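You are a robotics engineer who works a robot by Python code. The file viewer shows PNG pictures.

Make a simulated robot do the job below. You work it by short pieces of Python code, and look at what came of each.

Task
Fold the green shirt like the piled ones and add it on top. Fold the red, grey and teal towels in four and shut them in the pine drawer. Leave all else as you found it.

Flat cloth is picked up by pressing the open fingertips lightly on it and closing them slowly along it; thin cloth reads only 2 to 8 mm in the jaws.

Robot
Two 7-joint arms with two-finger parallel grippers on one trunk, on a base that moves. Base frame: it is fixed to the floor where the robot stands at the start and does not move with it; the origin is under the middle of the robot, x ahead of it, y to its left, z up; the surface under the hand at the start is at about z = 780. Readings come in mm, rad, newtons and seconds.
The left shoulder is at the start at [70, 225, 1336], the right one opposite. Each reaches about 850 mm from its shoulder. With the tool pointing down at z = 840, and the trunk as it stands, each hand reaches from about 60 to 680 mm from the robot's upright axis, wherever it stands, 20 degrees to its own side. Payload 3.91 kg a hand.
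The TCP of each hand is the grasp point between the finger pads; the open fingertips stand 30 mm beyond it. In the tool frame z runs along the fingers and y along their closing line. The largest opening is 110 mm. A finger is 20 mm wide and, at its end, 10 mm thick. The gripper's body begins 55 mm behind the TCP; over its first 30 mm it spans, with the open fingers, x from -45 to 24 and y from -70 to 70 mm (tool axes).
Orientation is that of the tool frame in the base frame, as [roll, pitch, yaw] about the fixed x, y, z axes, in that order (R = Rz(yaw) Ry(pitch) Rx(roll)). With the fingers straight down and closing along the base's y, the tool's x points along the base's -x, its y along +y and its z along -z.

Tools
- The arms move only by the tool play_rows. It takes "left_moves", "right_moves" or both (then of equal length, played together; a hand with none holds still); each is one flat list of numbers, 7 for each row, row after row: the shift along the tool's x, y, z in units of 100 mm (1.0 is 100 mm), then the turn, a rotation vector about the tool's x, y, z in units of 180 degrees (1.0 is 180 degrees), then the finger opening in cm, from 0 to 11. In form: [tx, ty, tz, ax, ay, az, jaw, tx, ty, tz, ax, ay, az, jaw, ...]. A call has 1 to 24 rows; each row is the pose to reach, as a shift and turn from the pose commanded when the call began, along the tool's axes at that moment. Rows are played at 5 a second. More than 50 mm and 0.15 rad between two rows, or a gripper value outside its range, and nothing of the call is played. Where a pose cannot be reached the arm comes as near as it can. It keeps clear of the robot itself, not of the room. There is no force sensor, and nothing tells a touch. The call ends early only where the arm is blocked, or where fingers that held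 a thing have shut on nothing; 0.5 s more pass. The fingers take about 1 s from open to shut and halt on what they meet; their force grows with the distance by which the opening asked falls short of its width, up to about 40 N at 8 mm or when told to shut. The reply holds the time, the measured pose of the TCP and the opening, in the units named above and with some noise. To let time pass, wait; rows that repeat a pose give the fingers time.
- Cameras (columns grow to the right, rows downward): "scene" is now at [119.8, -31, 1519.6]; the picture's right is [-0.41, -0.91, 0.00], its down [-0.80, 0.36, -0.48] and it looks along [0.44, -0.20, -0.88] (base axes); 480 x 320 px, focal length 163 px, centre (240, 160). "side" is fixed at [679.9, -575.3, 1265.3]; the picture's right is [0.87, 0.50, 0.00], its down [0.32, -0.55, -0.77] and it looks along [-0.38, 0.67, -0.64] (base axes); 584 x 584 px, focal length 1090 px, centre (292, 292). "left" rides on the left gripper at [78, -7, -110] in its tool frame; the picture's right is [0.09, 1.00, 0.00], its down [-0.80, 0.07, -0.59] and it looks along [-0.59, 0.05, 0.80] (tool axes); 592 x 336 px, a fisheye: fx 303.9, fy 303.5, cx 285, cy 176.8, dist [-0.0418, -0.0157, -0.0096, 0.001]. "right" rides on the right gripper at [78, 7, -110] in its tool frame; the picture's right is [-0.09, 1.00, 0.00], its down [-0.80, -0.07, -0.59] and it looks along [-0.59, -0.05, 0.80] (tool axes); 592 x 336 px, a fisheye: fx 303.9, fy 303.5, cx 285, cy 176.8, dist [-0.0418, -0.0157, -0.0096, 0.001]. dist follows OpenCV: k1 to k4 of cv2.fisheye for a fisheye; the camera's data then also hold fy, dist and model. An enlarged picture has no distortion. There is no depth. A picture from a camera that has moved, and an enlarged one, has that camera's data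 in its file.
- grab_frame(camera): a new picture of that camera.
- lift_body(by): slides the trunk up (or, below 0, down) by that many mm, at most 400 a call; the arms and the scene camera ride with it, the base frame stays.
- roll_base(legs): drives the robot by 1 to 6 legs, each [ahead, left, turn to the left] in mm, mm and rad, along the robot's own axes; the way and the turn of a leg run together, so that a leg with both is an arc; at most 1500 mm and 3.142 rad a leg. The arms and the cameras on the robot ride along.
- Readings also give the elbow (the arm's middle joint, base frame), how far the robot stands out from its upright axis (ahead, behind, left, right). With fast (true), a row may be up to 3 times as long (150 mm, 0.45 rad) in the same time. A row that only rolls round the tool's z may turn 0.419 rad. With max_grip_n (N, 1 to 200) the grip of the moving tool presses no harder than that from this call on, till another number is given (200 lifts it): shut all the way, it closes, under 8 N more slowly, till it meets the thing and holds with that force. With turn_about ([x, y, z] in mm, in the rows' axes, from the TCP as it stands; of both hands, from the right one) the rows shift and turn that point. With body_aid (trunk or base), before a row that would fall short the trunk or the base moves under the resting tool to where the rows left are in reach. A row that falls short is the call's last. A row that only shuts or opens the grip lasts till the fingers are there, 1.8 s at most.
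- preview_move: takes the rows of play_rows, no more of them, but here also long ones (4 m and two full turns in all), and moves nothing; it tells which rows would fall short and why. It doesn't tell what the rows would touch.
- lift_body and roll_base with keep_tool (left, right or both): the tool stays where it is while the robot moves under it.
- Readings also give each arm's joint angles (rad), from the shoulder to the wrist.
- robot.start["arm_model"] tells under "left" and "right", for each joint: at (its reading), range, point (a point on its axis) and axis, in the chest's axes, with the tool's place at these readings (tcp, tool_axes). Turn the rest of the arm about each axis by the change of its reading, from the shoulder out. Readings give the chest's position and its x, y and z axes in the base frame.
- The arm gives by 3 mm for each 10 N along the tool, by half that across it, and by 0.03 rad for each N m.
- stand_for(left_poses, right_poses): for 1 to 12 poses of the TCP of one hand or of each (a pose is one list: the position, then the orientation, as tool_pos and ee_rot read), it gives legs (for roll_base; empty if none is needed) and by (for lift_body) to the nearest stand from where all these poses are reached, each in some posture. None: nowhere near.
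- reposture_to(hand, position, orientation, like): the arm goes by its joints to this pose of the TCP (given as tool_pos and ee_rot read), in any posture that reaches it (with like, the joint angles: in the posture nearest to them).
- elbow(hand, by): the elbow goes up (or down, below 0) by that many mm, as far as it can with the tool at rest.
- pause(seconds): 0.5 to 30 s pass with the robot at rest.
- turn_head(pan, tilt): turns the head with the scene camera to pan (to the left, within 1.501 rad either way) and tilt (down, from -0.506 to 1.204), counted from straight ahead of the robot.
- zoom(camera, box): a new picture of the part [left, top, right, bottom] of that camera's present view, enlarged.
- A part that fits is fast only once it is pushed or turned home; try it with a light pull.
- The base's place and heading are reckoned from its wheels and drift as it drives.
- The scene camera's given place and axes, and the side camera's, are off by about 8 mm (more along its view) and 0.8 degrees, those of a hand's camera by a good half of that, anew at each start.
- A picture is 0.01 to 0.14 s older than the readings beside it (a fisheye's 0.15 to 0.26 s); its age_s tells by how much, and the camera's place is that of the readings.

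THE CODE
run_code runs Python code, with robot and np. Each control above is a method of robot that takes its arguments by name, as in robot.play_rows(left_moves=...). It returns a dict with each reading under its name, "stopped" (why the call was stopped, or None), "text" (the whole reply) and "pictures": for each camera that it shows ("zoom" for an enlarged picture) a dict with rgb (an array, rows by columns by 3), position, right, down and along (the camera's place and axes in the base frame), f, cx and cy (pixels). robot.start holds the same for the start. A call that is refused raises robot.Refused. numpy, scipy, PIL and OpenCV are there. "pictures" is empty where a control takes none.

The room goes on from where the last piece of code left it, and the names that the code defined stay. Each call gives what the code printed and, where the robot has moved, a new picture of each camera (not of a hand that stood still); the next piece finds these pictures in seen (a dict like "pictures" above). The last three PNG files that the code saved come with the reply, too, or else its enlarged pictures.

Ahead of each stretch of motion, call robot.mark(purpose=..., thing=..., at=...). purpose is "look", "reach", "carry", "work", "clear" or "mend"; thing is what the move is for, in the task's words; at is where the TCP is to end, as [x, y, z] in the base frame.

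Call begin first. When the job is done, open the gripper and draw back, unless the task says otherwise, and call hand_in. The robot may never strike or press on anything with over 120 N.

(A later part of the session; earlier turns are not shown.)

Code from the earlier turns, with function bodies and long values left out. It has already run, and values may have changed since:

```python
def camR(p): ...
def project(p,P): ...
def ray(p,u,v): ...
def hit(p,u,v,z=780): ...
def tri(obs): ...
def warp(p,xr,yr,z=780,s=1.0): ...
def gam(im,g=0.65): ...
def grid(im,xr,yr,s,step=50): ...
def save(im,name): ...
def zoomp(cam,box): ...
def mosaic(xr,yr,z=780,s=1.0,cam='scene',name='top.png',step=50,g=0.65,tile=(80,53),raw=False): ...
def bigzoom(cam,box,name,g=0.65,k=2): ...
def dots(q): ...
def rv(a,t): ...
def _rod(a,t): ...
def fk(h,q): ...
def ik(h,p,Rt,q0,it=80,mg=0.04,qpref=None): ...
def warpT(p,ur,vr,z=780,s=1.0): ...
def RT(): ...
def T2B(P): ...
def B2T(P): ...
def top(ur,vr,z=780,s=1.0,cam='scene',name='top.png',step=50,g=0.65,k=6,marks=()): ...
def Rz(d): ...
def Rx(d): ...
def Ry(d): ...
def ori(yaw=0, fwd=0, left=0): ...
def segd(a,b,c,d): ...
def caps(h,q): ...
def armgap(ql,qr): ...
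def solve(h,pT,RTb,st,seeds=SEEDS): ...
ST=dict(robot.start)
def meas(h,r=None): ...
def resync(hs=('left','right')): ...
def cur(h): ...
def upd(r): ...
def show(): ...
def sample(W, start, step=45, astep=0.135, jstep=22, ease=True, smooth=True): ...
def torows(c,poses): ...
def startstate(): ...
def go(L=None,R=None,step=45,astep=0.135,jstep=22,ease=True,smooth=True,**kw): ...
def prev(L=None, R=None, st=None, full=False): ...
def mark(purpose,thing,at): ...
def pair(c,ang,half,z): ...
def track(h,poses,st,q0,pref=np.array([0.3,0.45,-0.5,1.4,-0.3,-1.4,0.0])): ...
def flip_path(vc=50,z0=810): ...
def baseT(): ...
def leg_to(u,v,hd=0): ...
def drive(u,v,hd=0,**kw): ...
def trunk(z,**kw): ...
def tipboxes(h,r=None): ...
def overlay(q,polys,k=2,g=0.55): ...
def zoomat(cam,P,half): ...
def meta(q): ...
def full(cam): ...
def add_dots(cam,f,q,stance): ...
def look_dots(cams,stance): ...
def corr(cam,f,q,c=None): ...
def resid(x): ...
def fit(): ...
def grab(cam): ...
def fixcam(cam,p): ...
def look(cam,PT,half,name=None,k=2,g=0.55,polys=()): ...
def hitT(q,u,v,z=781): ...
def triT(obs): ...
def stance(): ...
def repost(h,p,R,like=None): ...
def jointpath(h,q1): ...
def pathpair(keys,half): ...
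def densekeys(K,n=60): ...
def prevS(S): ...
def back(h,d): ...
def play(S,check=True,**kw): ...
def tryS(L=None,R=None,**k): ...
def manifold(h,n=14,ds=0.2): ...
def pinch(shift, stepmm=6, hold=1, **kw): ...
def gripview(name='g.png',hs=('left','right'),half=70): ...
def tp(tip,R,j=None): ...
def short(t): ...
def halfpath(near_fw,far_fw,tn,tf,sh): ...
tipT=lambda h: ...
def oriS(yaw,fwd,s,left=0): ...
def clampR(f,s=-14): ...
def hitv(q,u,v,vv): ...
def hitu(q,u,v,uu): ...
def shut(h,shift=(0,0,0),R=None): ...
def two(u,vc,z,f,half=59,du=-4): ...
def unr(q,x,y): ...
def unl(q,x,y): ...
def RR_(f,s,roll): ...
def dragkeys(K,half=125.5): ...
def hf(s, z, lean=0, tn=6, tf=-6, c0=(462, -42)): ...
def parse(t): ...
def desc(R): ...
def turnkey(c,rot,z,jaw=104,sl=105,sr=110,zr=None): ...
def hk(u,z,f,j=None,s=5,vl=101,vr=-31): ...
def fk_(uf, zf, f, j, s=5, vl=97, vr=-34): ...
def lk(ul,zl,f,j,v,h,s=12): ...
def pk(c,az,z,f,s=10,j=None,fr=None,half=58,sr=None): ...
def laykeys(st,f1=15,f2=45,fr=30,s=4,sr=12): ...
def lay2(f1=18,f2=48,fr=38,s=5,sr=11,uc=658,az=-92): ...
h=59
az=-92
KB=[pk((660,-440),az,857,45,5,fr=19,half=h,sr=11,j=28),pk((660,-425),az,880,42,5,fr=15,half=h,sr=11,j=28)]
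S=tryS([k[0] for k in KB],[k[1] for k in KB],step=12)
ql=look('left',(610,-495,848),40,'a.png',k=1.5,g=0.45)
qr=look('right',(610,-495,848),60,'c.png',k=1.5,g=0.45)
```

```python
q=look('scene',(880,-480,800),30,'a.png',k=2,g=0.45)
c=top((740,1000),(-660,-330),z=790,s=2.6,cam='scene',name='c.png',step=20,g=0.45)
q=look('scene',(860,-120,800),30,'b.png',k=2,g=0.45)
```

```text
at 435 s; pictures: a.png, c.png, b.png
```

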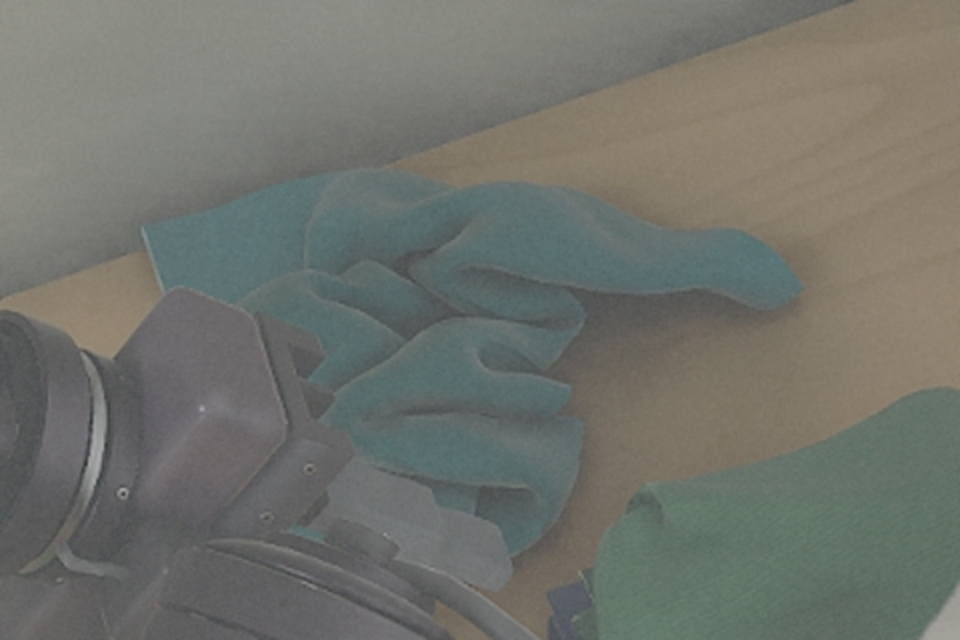

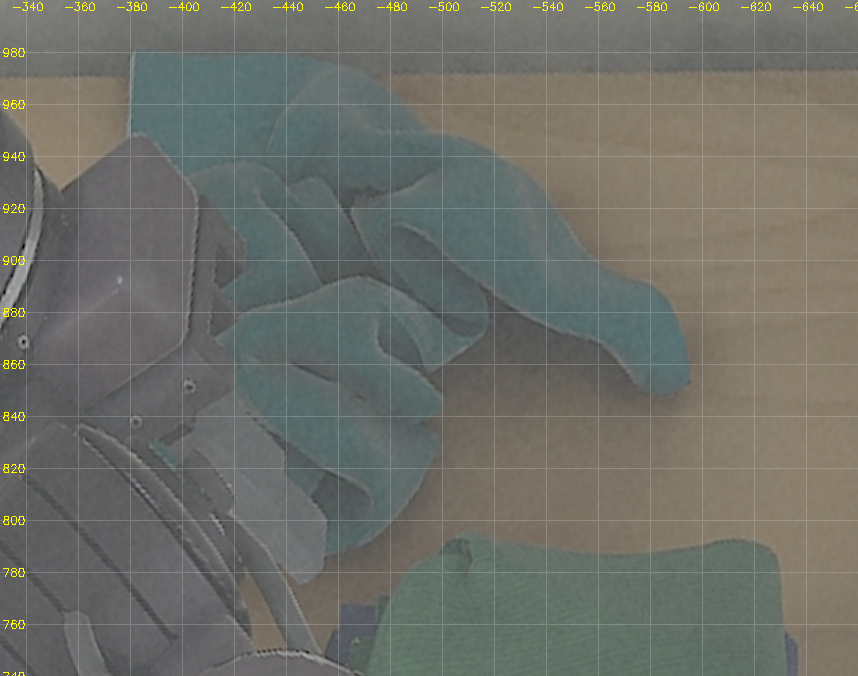

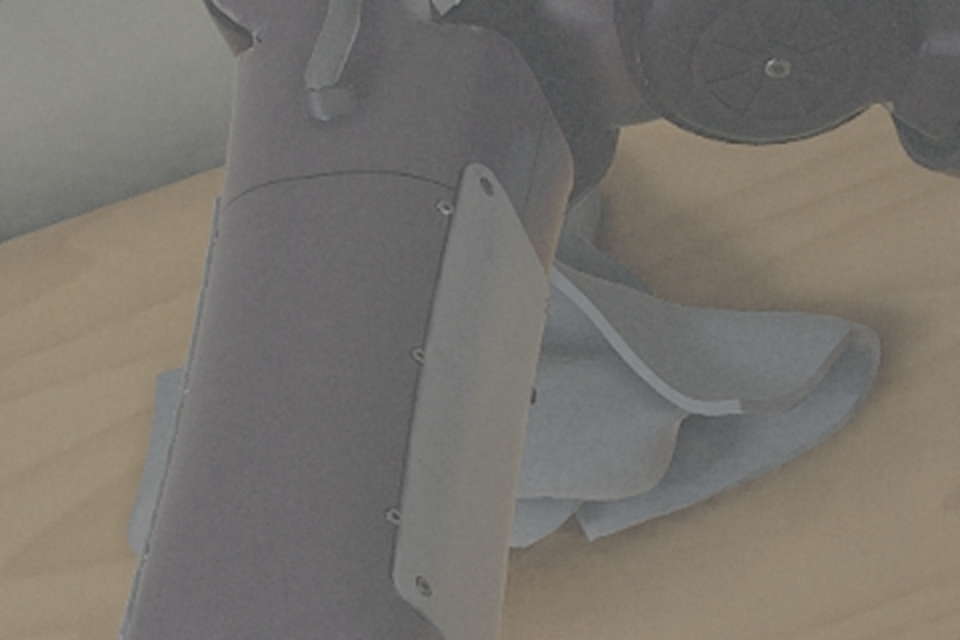

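```python
RR=lambda f,s=0: Rz(-92)@oriS(90,f,-s)
L=[tp((720,-380,910),Rz(-75)@oriS(-90,38,-4),40),tp((690,-330,925),Rz(-55)@oriS(-90,35,-2),50),tp((660,-300,925),Rz(-35)@oriS(-90,35,0),60),(None,None,None),(None,None,None),(None,None,None)]
R=[tp((600,-430,885),RR(15,9),28),tp((602,-490,890),RR(15,5),28),tp((603,-535,874),RR(15,2),28),tp((603,-531,861),RR(15,2),28),tp((603,-505,859),RR(15,2),28),tp((602,-482,858),RR(15,2),28)]
S1=tryS(L[:4],R[:4],step=25,astep=0.12)
print(short(prev(L,R)))
```

```text
11 every row is in reach
OK
at 435 s; pictures: scene, side
```

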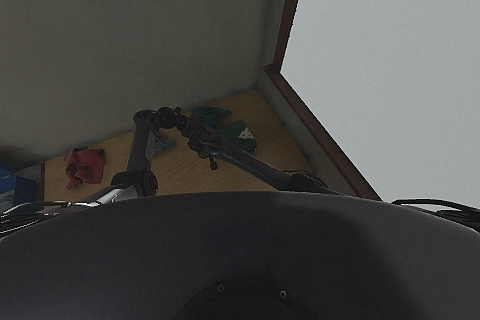

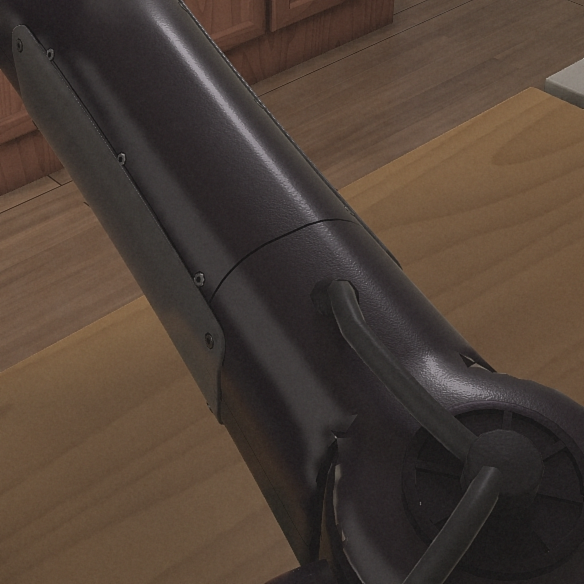

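```python
mark('mend','green shirt',(602,-474,887))
play(S1); show()
b0=look('right',(605,-500,850),70,None,k=1,g=0.45)
go(None,R[4:],step=9); show()
b1=look('right',(605,-490,850),70,None,k=1,g=0.45)
save(np.hstack([b0['im'],b1['im']]),'b.png')
c=top((740,1000),(-660,-330),z=790,s=2.6,cam='scene',name='c.png',step=20,g=0.45)
a=look('left',(870,-450,800),110,'a.png',k=1.6,g=0.45)
```

```text
left T [ 645.3 -289.8  949.7] d [-0.6  0.3  0.1] jaw 60.5 q [-0.363, 0.129, 0.162, 2.03, -0.595, -0.986, -1.194]
right T [ 602.5 -522.5  890.5] d [0.3 0.7 0.5] jaw 28.5 q [0.443, -0.065, -0.768, 1.154, -0.218, -1.574, 0.552]
t 437.1 base [ 143. -327.] -24.3 chest z 1379.0 out [540.0, 260.0, 360.0, 290.0]
left T [ 645.1 -290.   949.8] d [-0.8  0.2  0.2] jaw 60.5 q [-0.363, 0.129, 0.161, 2.03, -0.595, -0.986, -1.194]
right T [ 601.2 -472.8  886.9] d [-0.   1.4 -0.1] jaw 28.5 q [0.456, -0.14, -0.855, 1.089, -0.173, -1.573, 0.604]
t 439.0 base [ 143. -327.] -24.3 chest z 1379.0 out [520.0, 260.0, 360.0, 280.0]
at 439 s; pictures: scene, right, left, side, b.png, c.png, a.png
```

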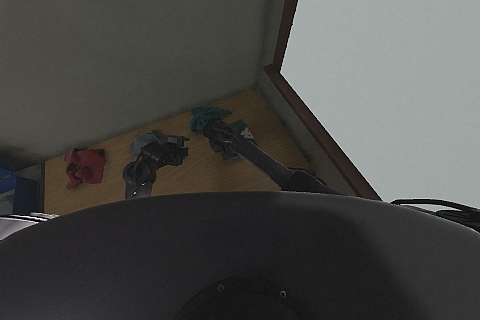

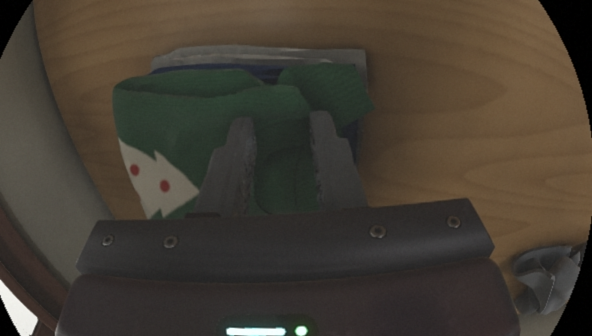

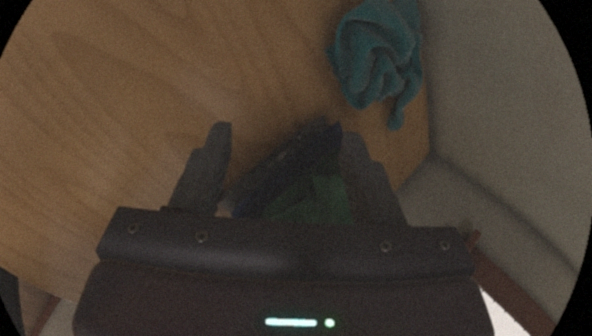

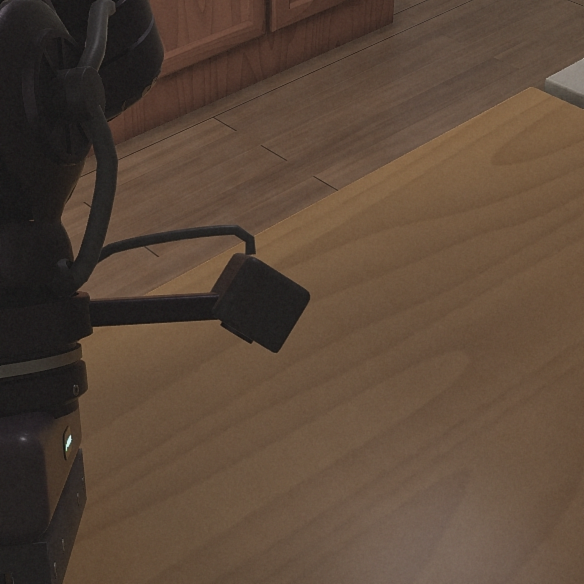

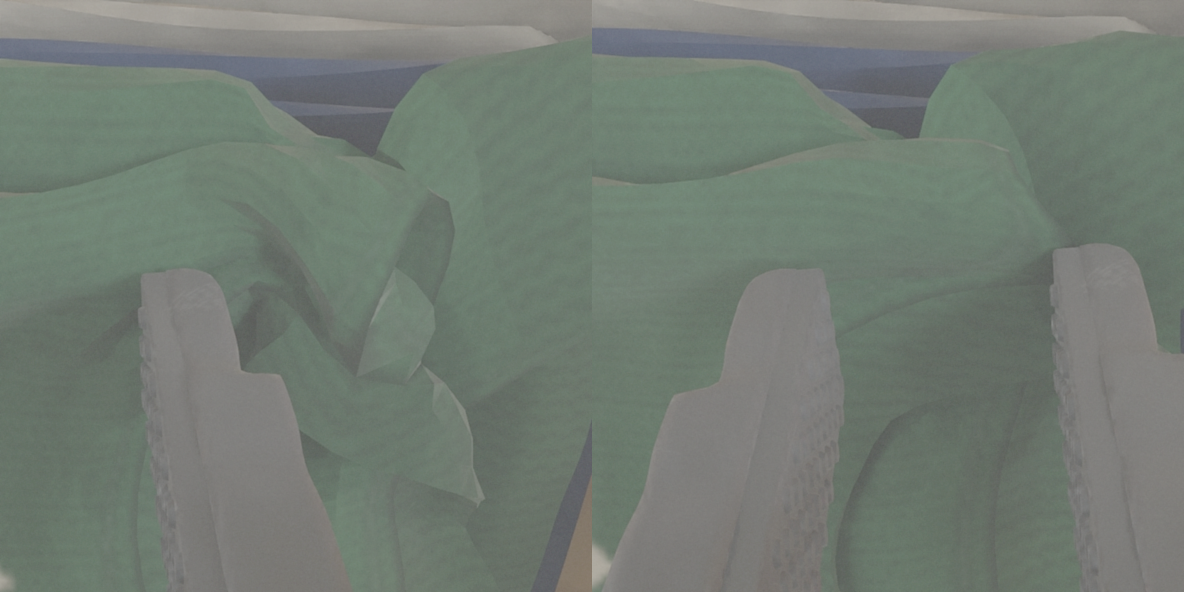

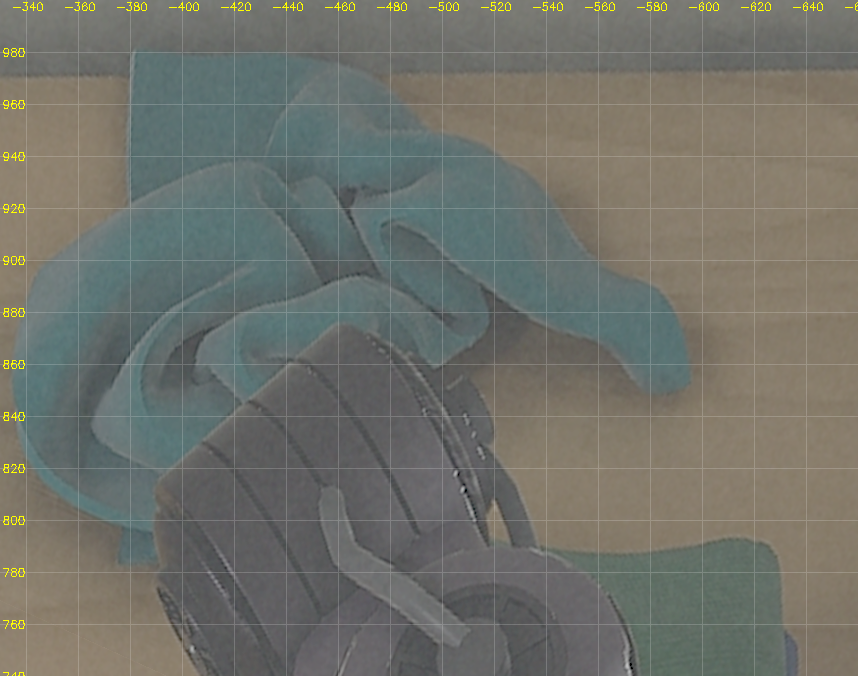

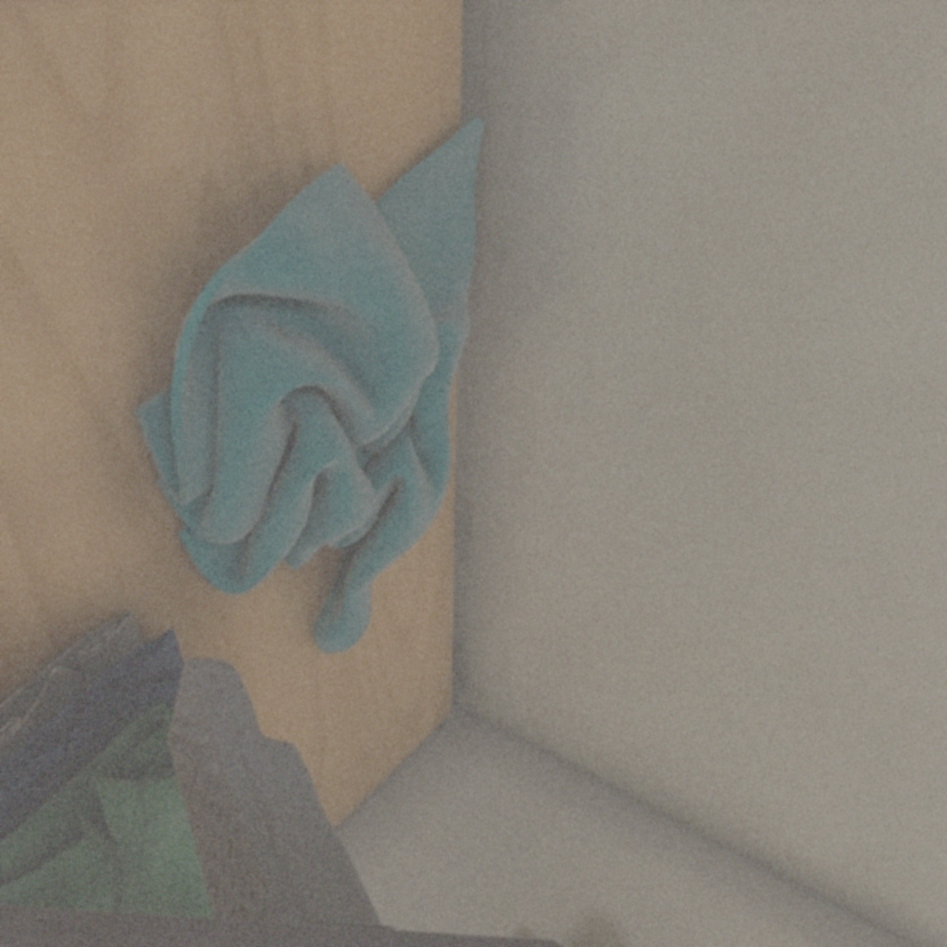

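```python
mark('clear','green shirt',(470,-440,960))
R=[tp((602,-474,868),RR(15,2),28),tp((590,-462,900),Rz(-85)@oriS(90,15,0),34),tp((490,-450,935),Rz(-45)@oriS(90,25,0),50)]
S=tryS(None,R,step=30); play(S); show()
qs=look('scene',(880,-460,800),27,'a.png',k=2,g=0.45)
c=top((540,800),(-680,-420),z=845,s=2.6,cam='scene',name='c.png',step=20,g=0.5)
ql=look('left',(870,-450,800),70,'b.png',k=1.6,g=0.45)
```

```text
8 every row is in reach
left T [ 645.1 -290.1  949.8] d [-0.8  0.1  0.2] jaw 60.5 q [-0.361, 0.129, 0.162, 2.03, -0.597, -0.988, -1.192]
right T [ 480.4 -440.4  962.3] d [-0.7  0.6  0.1] jaw 48.4 q [1.534, -0.227, -2.142, 1.723, -1.332, -0.44, 2.374]
t 443.7 base [ 143. -327.] -24.3 chest z 1378.3 out [490.0, 260.0, 360.0, 290.0]
at 444 s; pictures: scene, right, side, a.png, c.png, b.png
```

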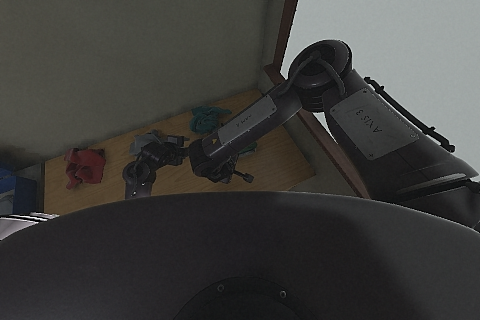

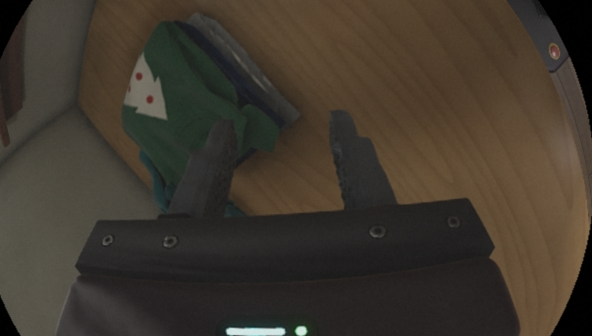

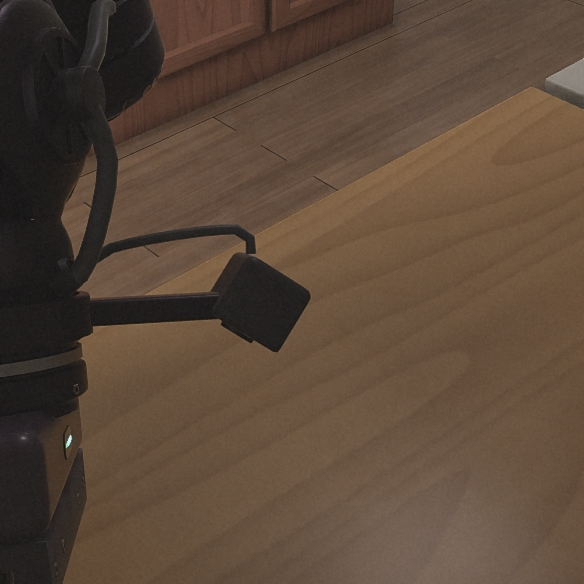

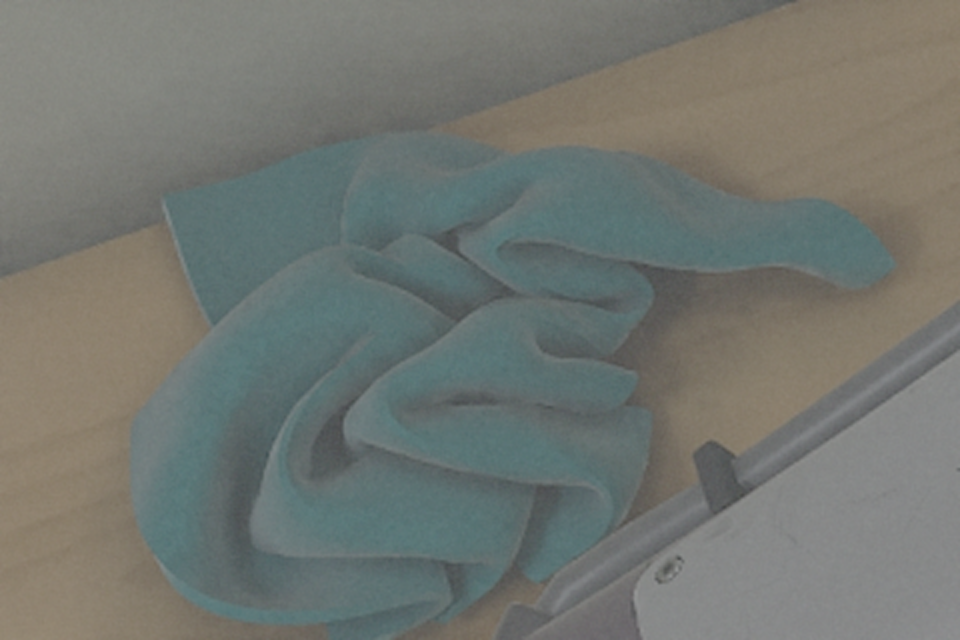

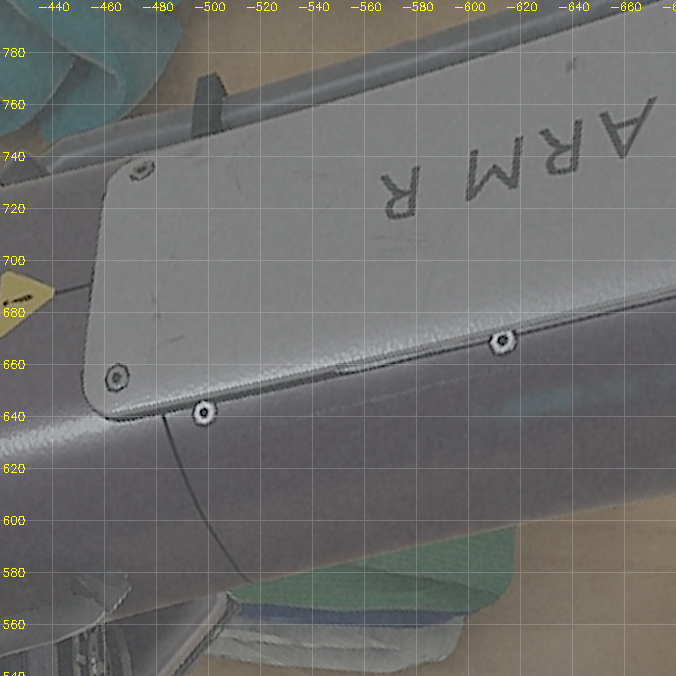

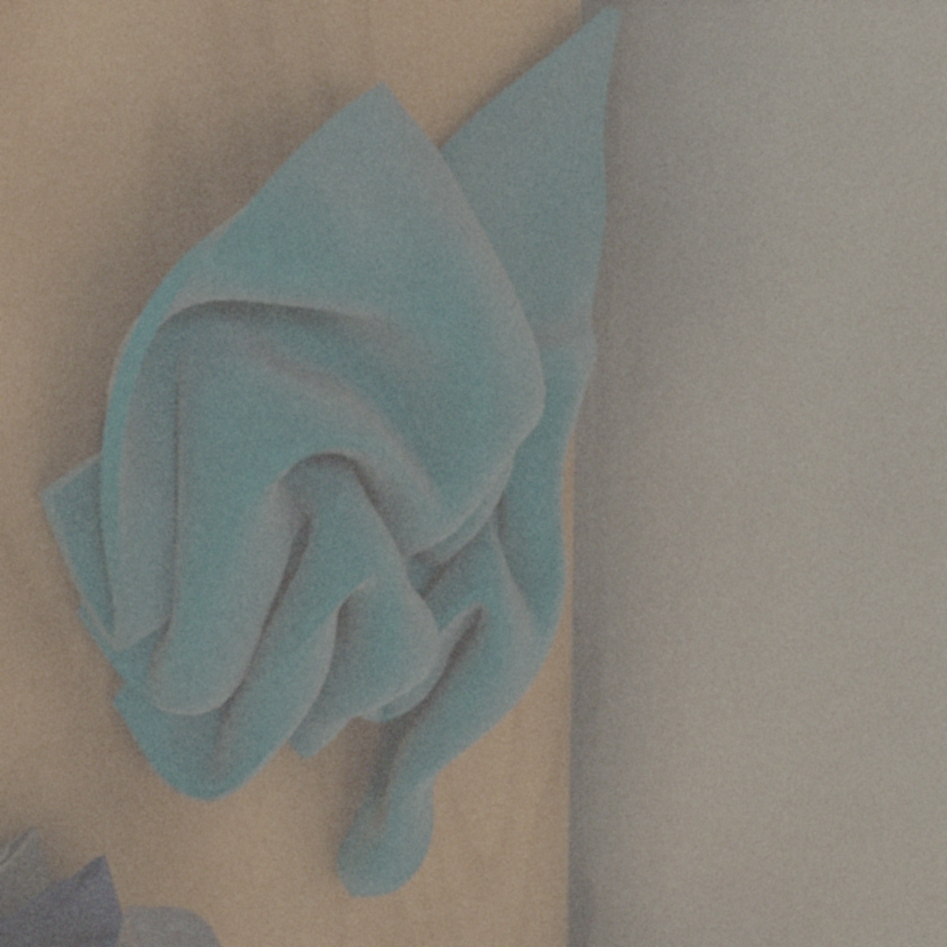

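```python
print('A',triT([(qs,163,198),(ql,612,8)]))
print('B',triT([(qs,893,265),(ql,352,893)]))
print('C',triT([(qs,447,610),(ql,115,650)]))
print('ridge',triT([(qs,347,425),(ql,335,455)]),triT([(qs,395,410),(ql,365,582)]),triT([(qs,500,255),(ql,480,605)]),triT([(qs,637,375),(ql,305,755)]))
print('elbows',B2T(ST['left_elbow']),B2T(ST['right_elbow']))
for cz in (1378,1320,1270):
  for az,f in [(-30,35),(-30,42),(-30,50)]:
    st=(143,-327,-24.3,cz)
    print(cz,az,f,short(prev([tp((850,-420,795),Rz(az)@ori(0,f))],None,st=st)),'|',short(prev([tp((850,-420,795),Rz(az)@ori(-90,f))],None,st=st)))
c=top((720,1000),(-330,60),z=790,s=2.4,cam='scene',name='c.png',step=20,g=0.45)
```

```text
A (array([ 983.5, -381.8,  786.7]), array([0.2, 0.2]))
B (array([ 855.4, -595.5,  786.4]), array([0.5, 0.5]))
C (array([ 783.9, -413.2,  797.6]), array([2.2, 2.2]))
ridge (array([ 853.7, -406.9,  808.1]), array([1.2, 1.2])) (array([ 833.9, -421. ,  832.2]), array([1.4, 1.4])) (array([ 882.8, -472.2,  823.7]), array([0.5, 0.5])) (array([ 837. , -498.9,  800. ]), array([1.3, 1.3]))
elbows [ 236.9   -77.11 1094.  ] [ 411.01 -602.14 1357.  ]
1378 -30 35 OK | OK
1378 -30 42 OK | OK
1378 -30 50 OK | OK
1320 -30 35 OK | OK
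1320 -30 42 OK | OK
1320 -30 50 OK | OK
1270 -30 35 OK | OK
1270 -30 42 OK | OK
1270 -30 50 OK | OK
at 444 s; pictures: scene, side, c.png
```

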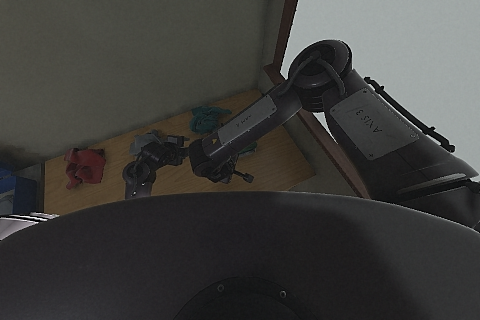

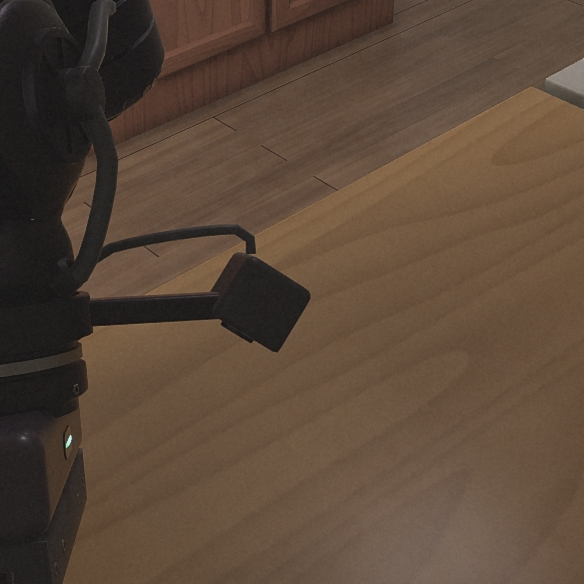

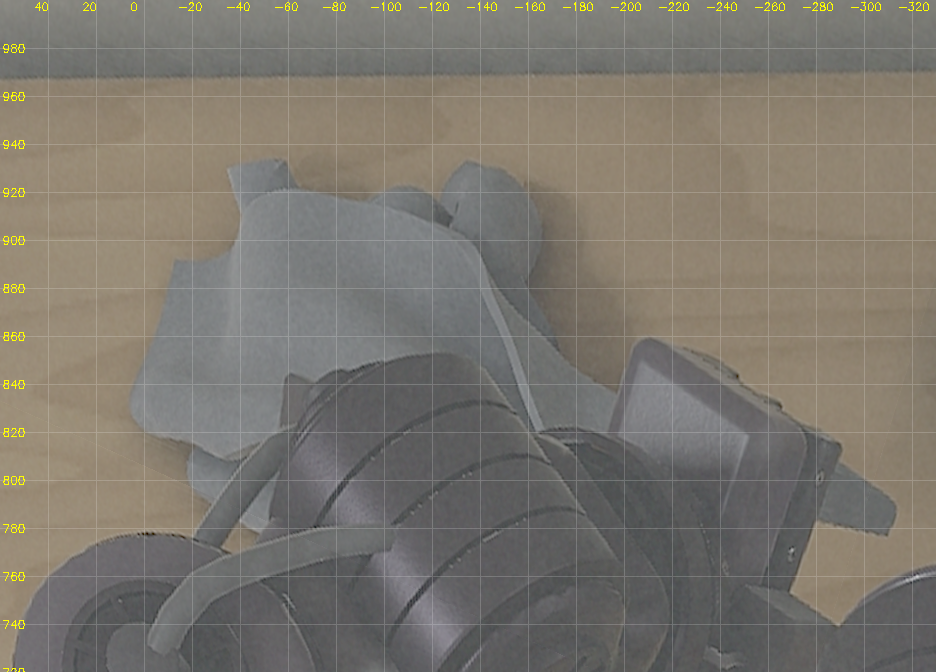

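```python
def rel(a,l,z,st=None):
    st=st or stance(); return np.array([st[0],st[1],0])+Rz(st[2])@np.array([a,l,z],float)
hd=stance()[2]
p=rel(370,-170,970); Rr=Rz(hd)@ori(45,25)
t=track('right',[(p,Rr)]*3,stance(),[0.1,0.4,-0.57,2.0,-0.3,-1.2,-0.5]); like=t[-1][0]; print(p,like,t[-1][1])
print(jointpath('right',like))
```

```text
[ 410.16 -634.24  970.  ] [-0.41  0.45 -0.27  2.24 -0.3  -1.3   0.02] 7.723464533835348e-12
[[ 481. -441.  965.]
 [ 430. -312.  969.]
 [ 418. -225. 1021.]
 [ 446. -197. 1080.]
 [ 494. -229. 1112.]
 [ 532. -308. 1104.]
 [ 535. -415. 1062.]
 [ 492. -529. 1009.]
 [ 410. -634.  970.]]
at 444 s; pictures: none, as the robot has not moved
```

```python
Rg=Rz(-30)@ori(0,35)
L=[tp((740,-350,915),Rz(-32)@ori(-45,35),70),tp((822,-409,872),Rg,80)]
R=[tp((505,-500,935),Rz(-35)@ori(75,35),50),tp((520,-550,930),Rz(-24)@ori(60,45),50)]
S=tryS(L,R,step=35)
t=track('right',S['right'],stance(),ST['right_joint angles'])
st=stance()
def elb(h,q,st=None):
    st=st or stance(); P=fk(h,q)[2]; return Rz(st[2])@(P[3]+[6,0,0])+[st[0],st[1],st[3]]
print([elb('right',x[0]).round(0) for x in t[::3]])
```

```text
14 every row is in reach
[array([ 405., -623., 1327.]), array([ 400., -640., 1323.]), array([ 394., -657., 1317.]), array([ 255., -740., 1183.]), array([ 255., -784., 1236.])]
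at 444 s; pictures: scene, side
```

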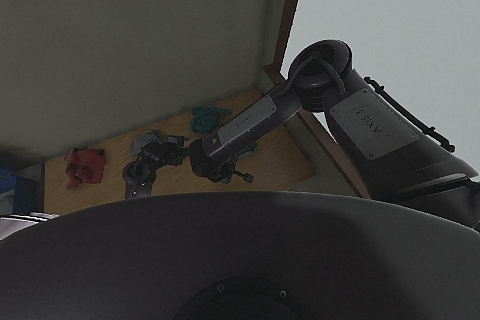

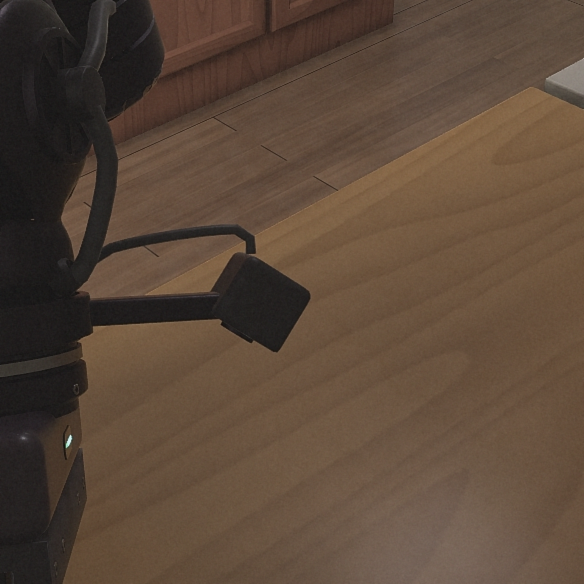

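```python
P=fk('right',np.array(ST['right_joint angles']))[2]; print(P.round(0))
tcp,Rt,P,A=fk('right',np.array(ST['right_joint angles']))
l1=np.linalg.norm(P[3]-P[1]); l2=np.linalg.norm(P[5]-P[3]); print(l1,l2,Rt.T@(P[5]-tcp))
def circ(h,p,R,st=None):
    st=st or stance(); tcp,Rt,P,A=fk(h,np.array(ST[h+'_joint angles']))
    sh=Rz(st[2])@(P[1]+[6,0,0])+[st[0],st[1],st[3]]; w=p+R@(Rt.T@(P[5]-tcp))
    d=np.linalg.norm(w-sh); n=(w-sh)/d; a=(l1**2-l2**2+d*d)/(2*d); r=np.sqrt(max(l1**2-a*a,0)); c=sh+a*n
    return w.round(0),round(r),round(c[1]-r*np.sqrt(1-n[1]**2))
for tip,Rr in [((520,-550,930),Rz(-24)@ori(60,45)),((530,-480,925),Rz(-40)@ori(75,42)),((560,-520,920),Rz(-40)@ori(75,40)),((600,-540,920),Rz(-35)@ori(70,40))]:
    print(tip,circ('right',*tp(tip,Rr)[:2]),circ('right',*tp(tip,Rr)[:2],st=(170,-230,-30,1378)))
```

```text
[[  65. -153.    1.]
 [  65. -223.    1.]
 [ 153. -203.   -2.]
 [ 353. -139.  -20.]
 [ 271.   89. -171.]
 [ 272.   64. -242.]
 [ 294.   56. -292.]]
300.6594210005354 312.04204880403023 [  -0.02    0.04 -189.91]
(520, -550, 930) (array([ 378., -487., 1085.]), 232, -753) (array([ 378., -487., 1085.]), 236, -707)
(530, -480, 925) (array([ 417., -385., 1088.]), 206, -666) (array([ 417., -385., 1088.]), 222, -642)
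(560, -520, 920) (array([ 452., -429., 1088.]), 201, -689) (array([ 452., -429., 1088.]), 212, -656)
(600, -540, 920) (array([ 484., -459., 1088.]), 190, -697) (array([ 484., -459., 1088.]), 199, -658)
at 444 s; pictures: none, as the robot has not moved
```

```python
R=[tp((545,-495,935),Rz(-40)@ori(80,33),50),tp((600,-545,925),Rz(-35)@ori(70,40),50)]
S=tryS(L,R,step=35)
mark('reach','teal towel',(835,-417,820))
play(S); show(); print('elbows',B2T(ST['left_elbow']),B2T(ST['right_elbow']))
ql=look('left',(860,-430,800),130,'b.png',k=1.4,g=0.45)
```

```text
14 every row is in reach
left T [ 806.  -401.   897.3] d [-1.  -0.6  0.7] jaw 79.2 q [0.26, -0.154, 0.143, 1.269, 0.065, -0.904, -0.314]
right T [ 583.9 -533.4  948.2] d [-0.3  0.5  0.2] jaw 48.4 q [1.504, -0.056, -2.244, 1.557, -1.105, -0.735, 2.236]
t 447.0 base [ 143. -327.] -24.3 chest z 1379.1 out [660.0, 260.0, 290.0, 290.0]
elbows [ 368.15 -229.39 1098.  ] [ 398.35 -653.07 1347.  ]
at 447 s; pictures: scene, right, left, side, b.png
```

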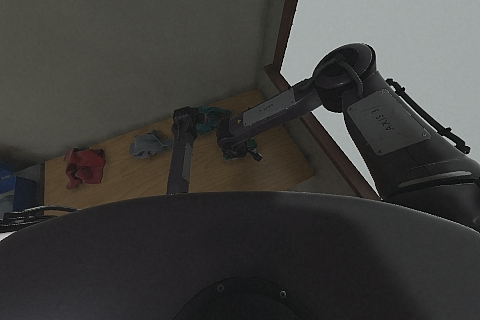

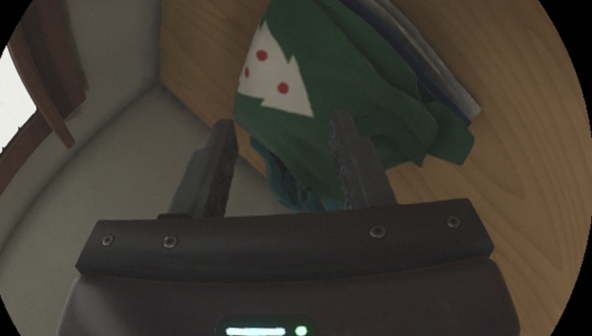

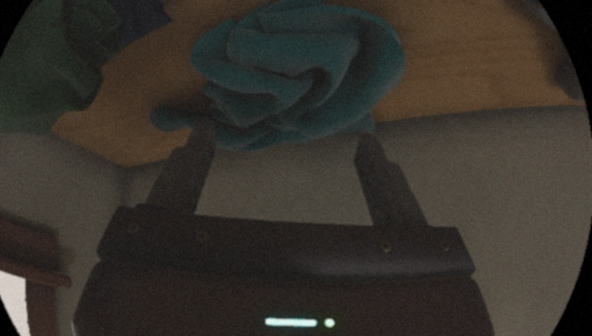

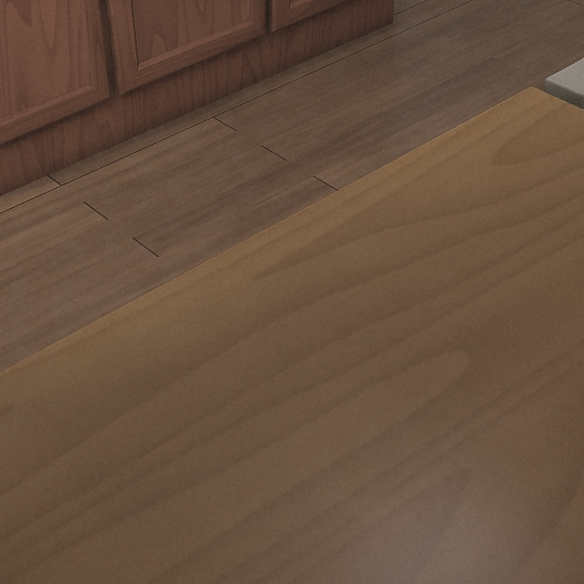

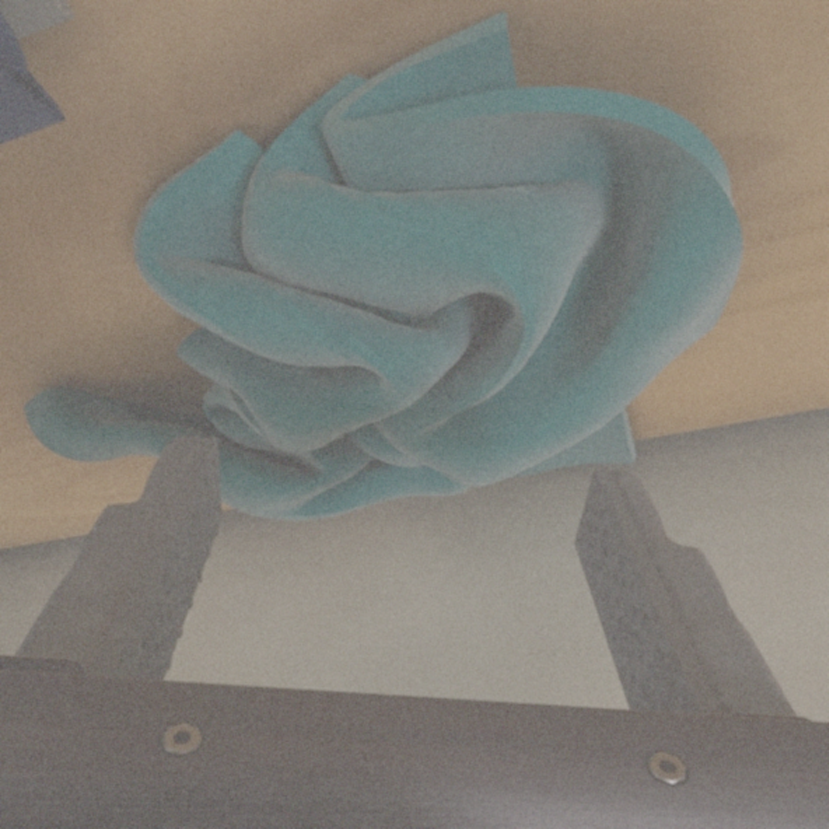

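```python
r=upd(robot.elbow(hand='right',by=-240)); print(r['stopped']); resync(['right']); show(); print('elbows',B2T(ST['left_elbow']),B2T(ST['right_elbow']))
go([tp((846,-423,835),Rg,80),tp((858,-430,806),Rg,80)],None,step=18); show()
ql=look('left',(860,-430,800),130,'b.png',k=1.4,g=0.45)
```

```text
None
left T [ 806.1 -400.9  897.4] d [-1.  -0.5  0.8] jaw 79.2 q [0.264, -0.154, 0.145, 1.262, 0.063, -0.902, -0.316]
right T [ 583.  -533.6  948. ] d [0. 0. 0.] jaw 48.4 q [0.681, 0.386, -1.396, 1.669, -0.227, -1.403, 0.55]
t 449.2 base [ 143. -327.] -24.3 chest z 1379.5 out [660.0, 260.0, 290.0, 390.0]
elbows [ 369.11 -229.09 1098.  ] [ 241.62 -721.9  1160.  ]
left T [ 843.2 -421.4  831. ] d [0.1 0.  0.4] jaw 79.2 q [0.508, -0.101, 0.178, 0.735, 0.031, -0.621, -0.284]
right T [ 583.4 -533.5  948.1] d [0.4 0.1 0.1] jaw 48.4 q [0.684, 0.386, -1.4, 1.67, -0.229, -1.403, 0.555]
t 451.6 base [ 143. -327.] -24.3 chest z 1379.5 out [710.0, 260.0, 280.0, 390.0]
at 452 s; pictures: scene, left, side, b.png
```

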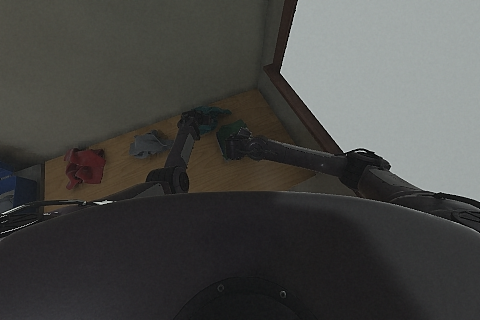

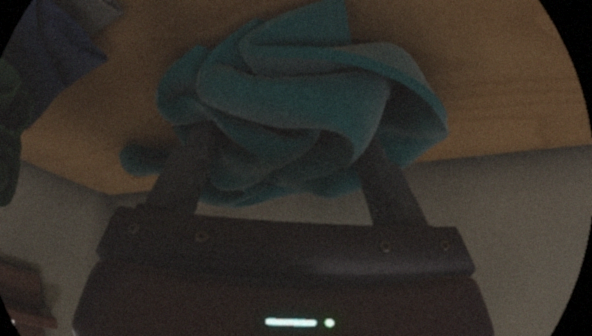

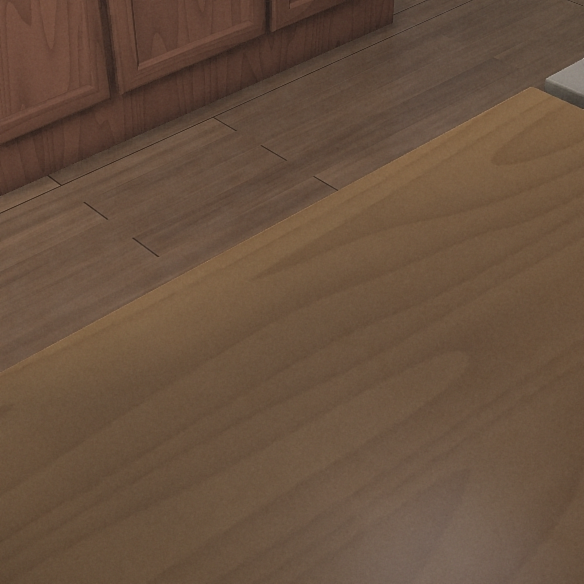

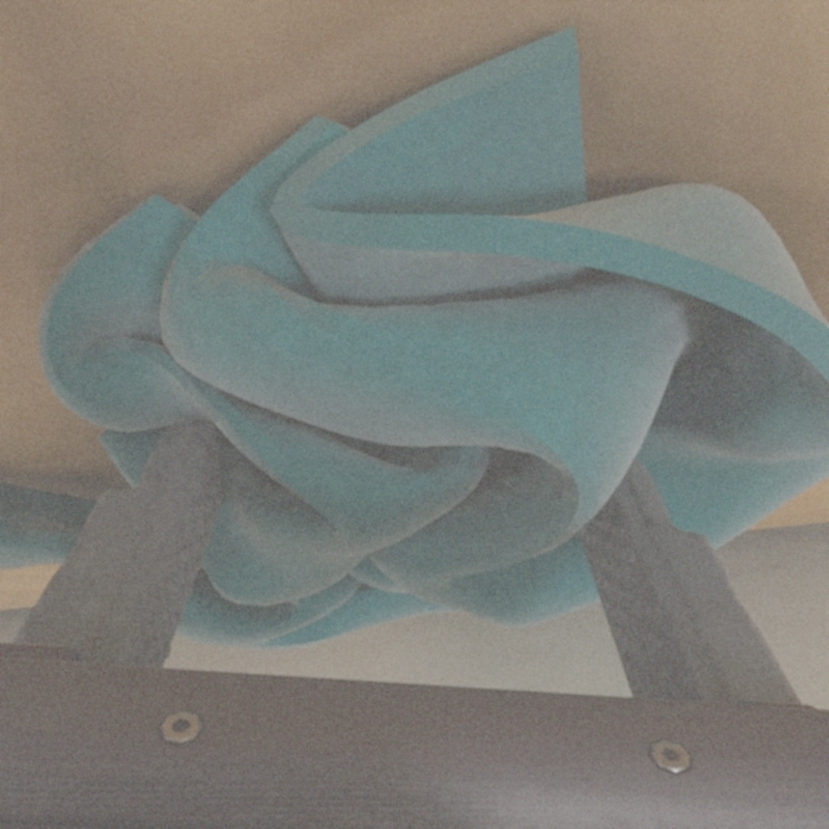

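```python
pinch({'left':(0,0,-3)},stepmm=16); show()
L=[tp((838,-388,804),Rz(-14)@ori(0,34),0),tp((785,-362,803),Rz(6)@ori(0,30),0),tp((735,-352,803),Rz(12)@ori(0,26),0),tp((660,-300,802),Rz(12)@ori(0,22),0),tp((575,-215,802),Rz(8)@ori(0,18),0)]
R=[tp((590,-560,925),Rz(-33)@ori(70,40),50),tp((560,-580,925),Rz(-30)@ori(68,40),50),tp((520,-590,925),Rz(-26)@ori(66,40),50),(None,None,None),(None,None,None)]
print(short(prev(L,None))); print(short(prev(L,R)))
print(circ('right',*R[2][:2]))
```

```text
left T [ 843.6 -421.9  828. ] d [ 0.5 -0.5  0.4] jaw 11.7 q [0.522, -0.098, 0.178, 0.707, 0.03, -0.614, -0.283]
right T [ 583.5 -533.4  948.1] d [0.5 0.1 0.1] jaw 48.4 q [0.684, 0.386, -1.4, 1.67, -0.229, -1.403, 0.555]
t 455.7 base [ 143. -327.] -24.3 chest z 1379.5 out [700.0, 260.0, 280.0, 390.0]
OK
OK
(array([ 393., -528., 1093.]), 232, -776)
at 456 s; pictures: scene, left, side
```

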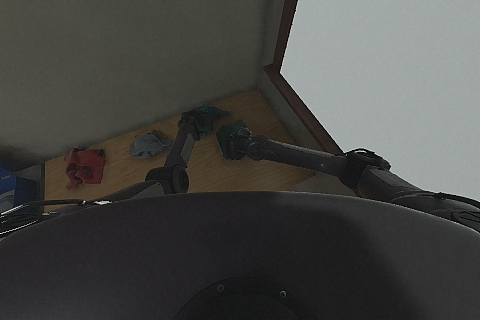

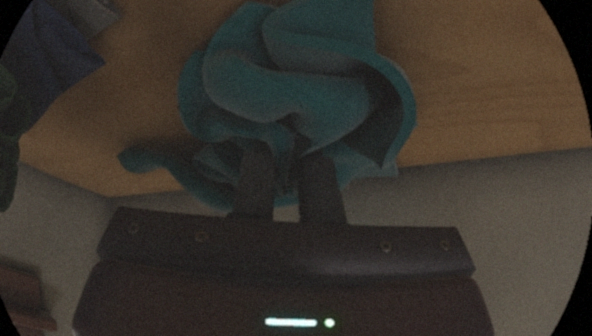

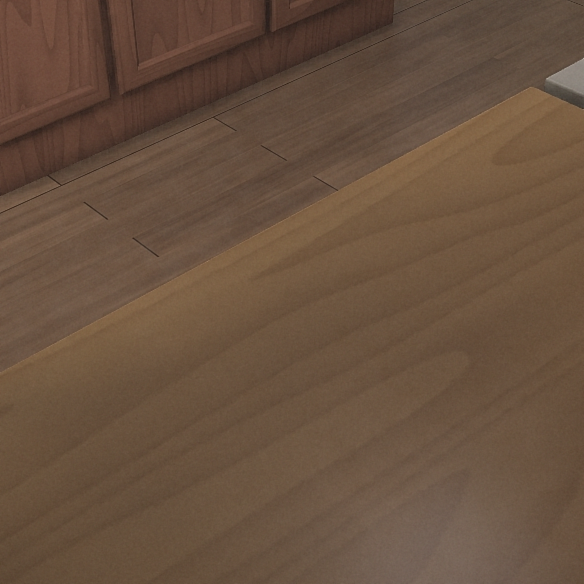

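```python
mark('carry','teal towel',(566,-216,830))
go(L[:2],None,step=20); show()
c=top((560,1000),(-660,-180),z=790,s=1.8,cam='scene',name='c.png',step=40,g=0.45)
```

```text
left T [ 769.6 -363.3  829.3] d [-0.4  0.3  0.3] jaw 10.9 q [0.26, -0.143, -0.063, 1.073, 0.588, -0.792, 0.058]
right T [ 583.4 -533.5  947.9] d [ 0.4  0.  -0.1] jaw 48.4 q [0.684, 0.386, -1.401, 1.667, -0.229, -1.401, 0.555]
t 457.6 base [ 143. -327.] -24.3 chest z 1379.9 out [610.0, 260.0, 290.0, 390.0]
at 458 s; pictures: scene, left, side, c.png
```

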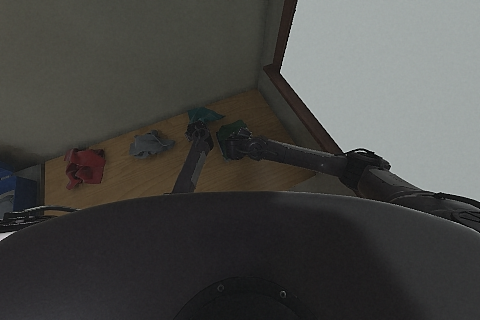

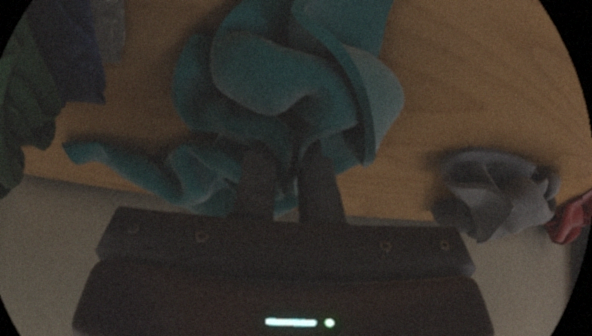

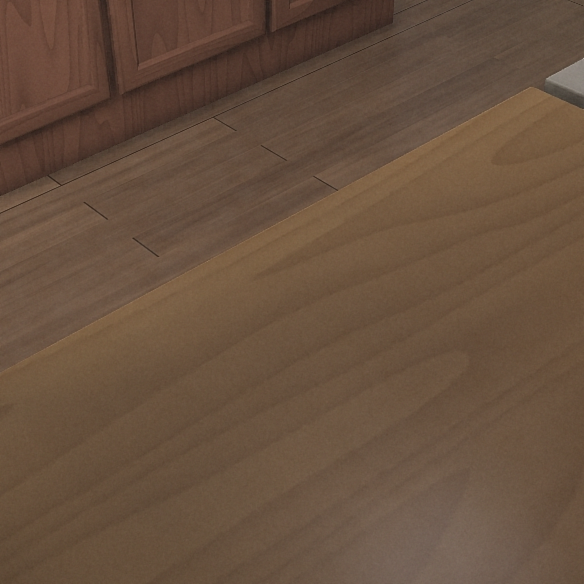

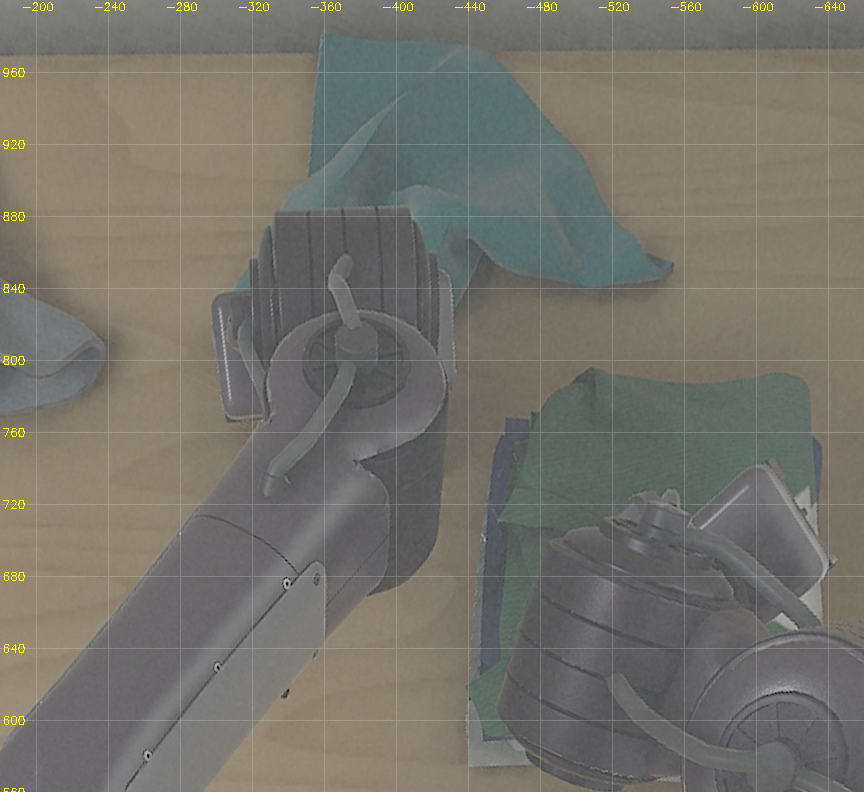

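```python
L=[tp((738,-322,803),Rz(8)@ori(0,26),0),tp((690,-250,803),Rz(8)@ori(0,24),0),tp((615,-190,803),Rz(4)@ori(0,22),0),tp((520,-165,803),Rz(0)@ori(0,18),0)]
S=tryS(L,None,step=24); play(S); show()
c=top((400,900),(-520,20),z=790,s=1.7,cam='scene',name='c.png',step=40,g=0.45)
```

```text
16 every row is in reach
left T [ 510.2 -164.9  832.1] d [-0.5  0.1  0.6] jaw 10.9 q [-0.726, -0.129, 0.188, 1.991, 0.059, -0.944, 0.155]
right T [ 583.6 -533.5  948. ] d [0.6 0.1 0. ] jaw 48.4 q [0.682, 0.384, -1.393, 1.663, -0.232, -1.4, 0.552]
t 461.2 base [ 143. -327.] -24.3 chest z 1378.8 out [530.0, 260.0, 350.0, 380.0]
at 461 s; pictures: scene, left, side, c.png
```

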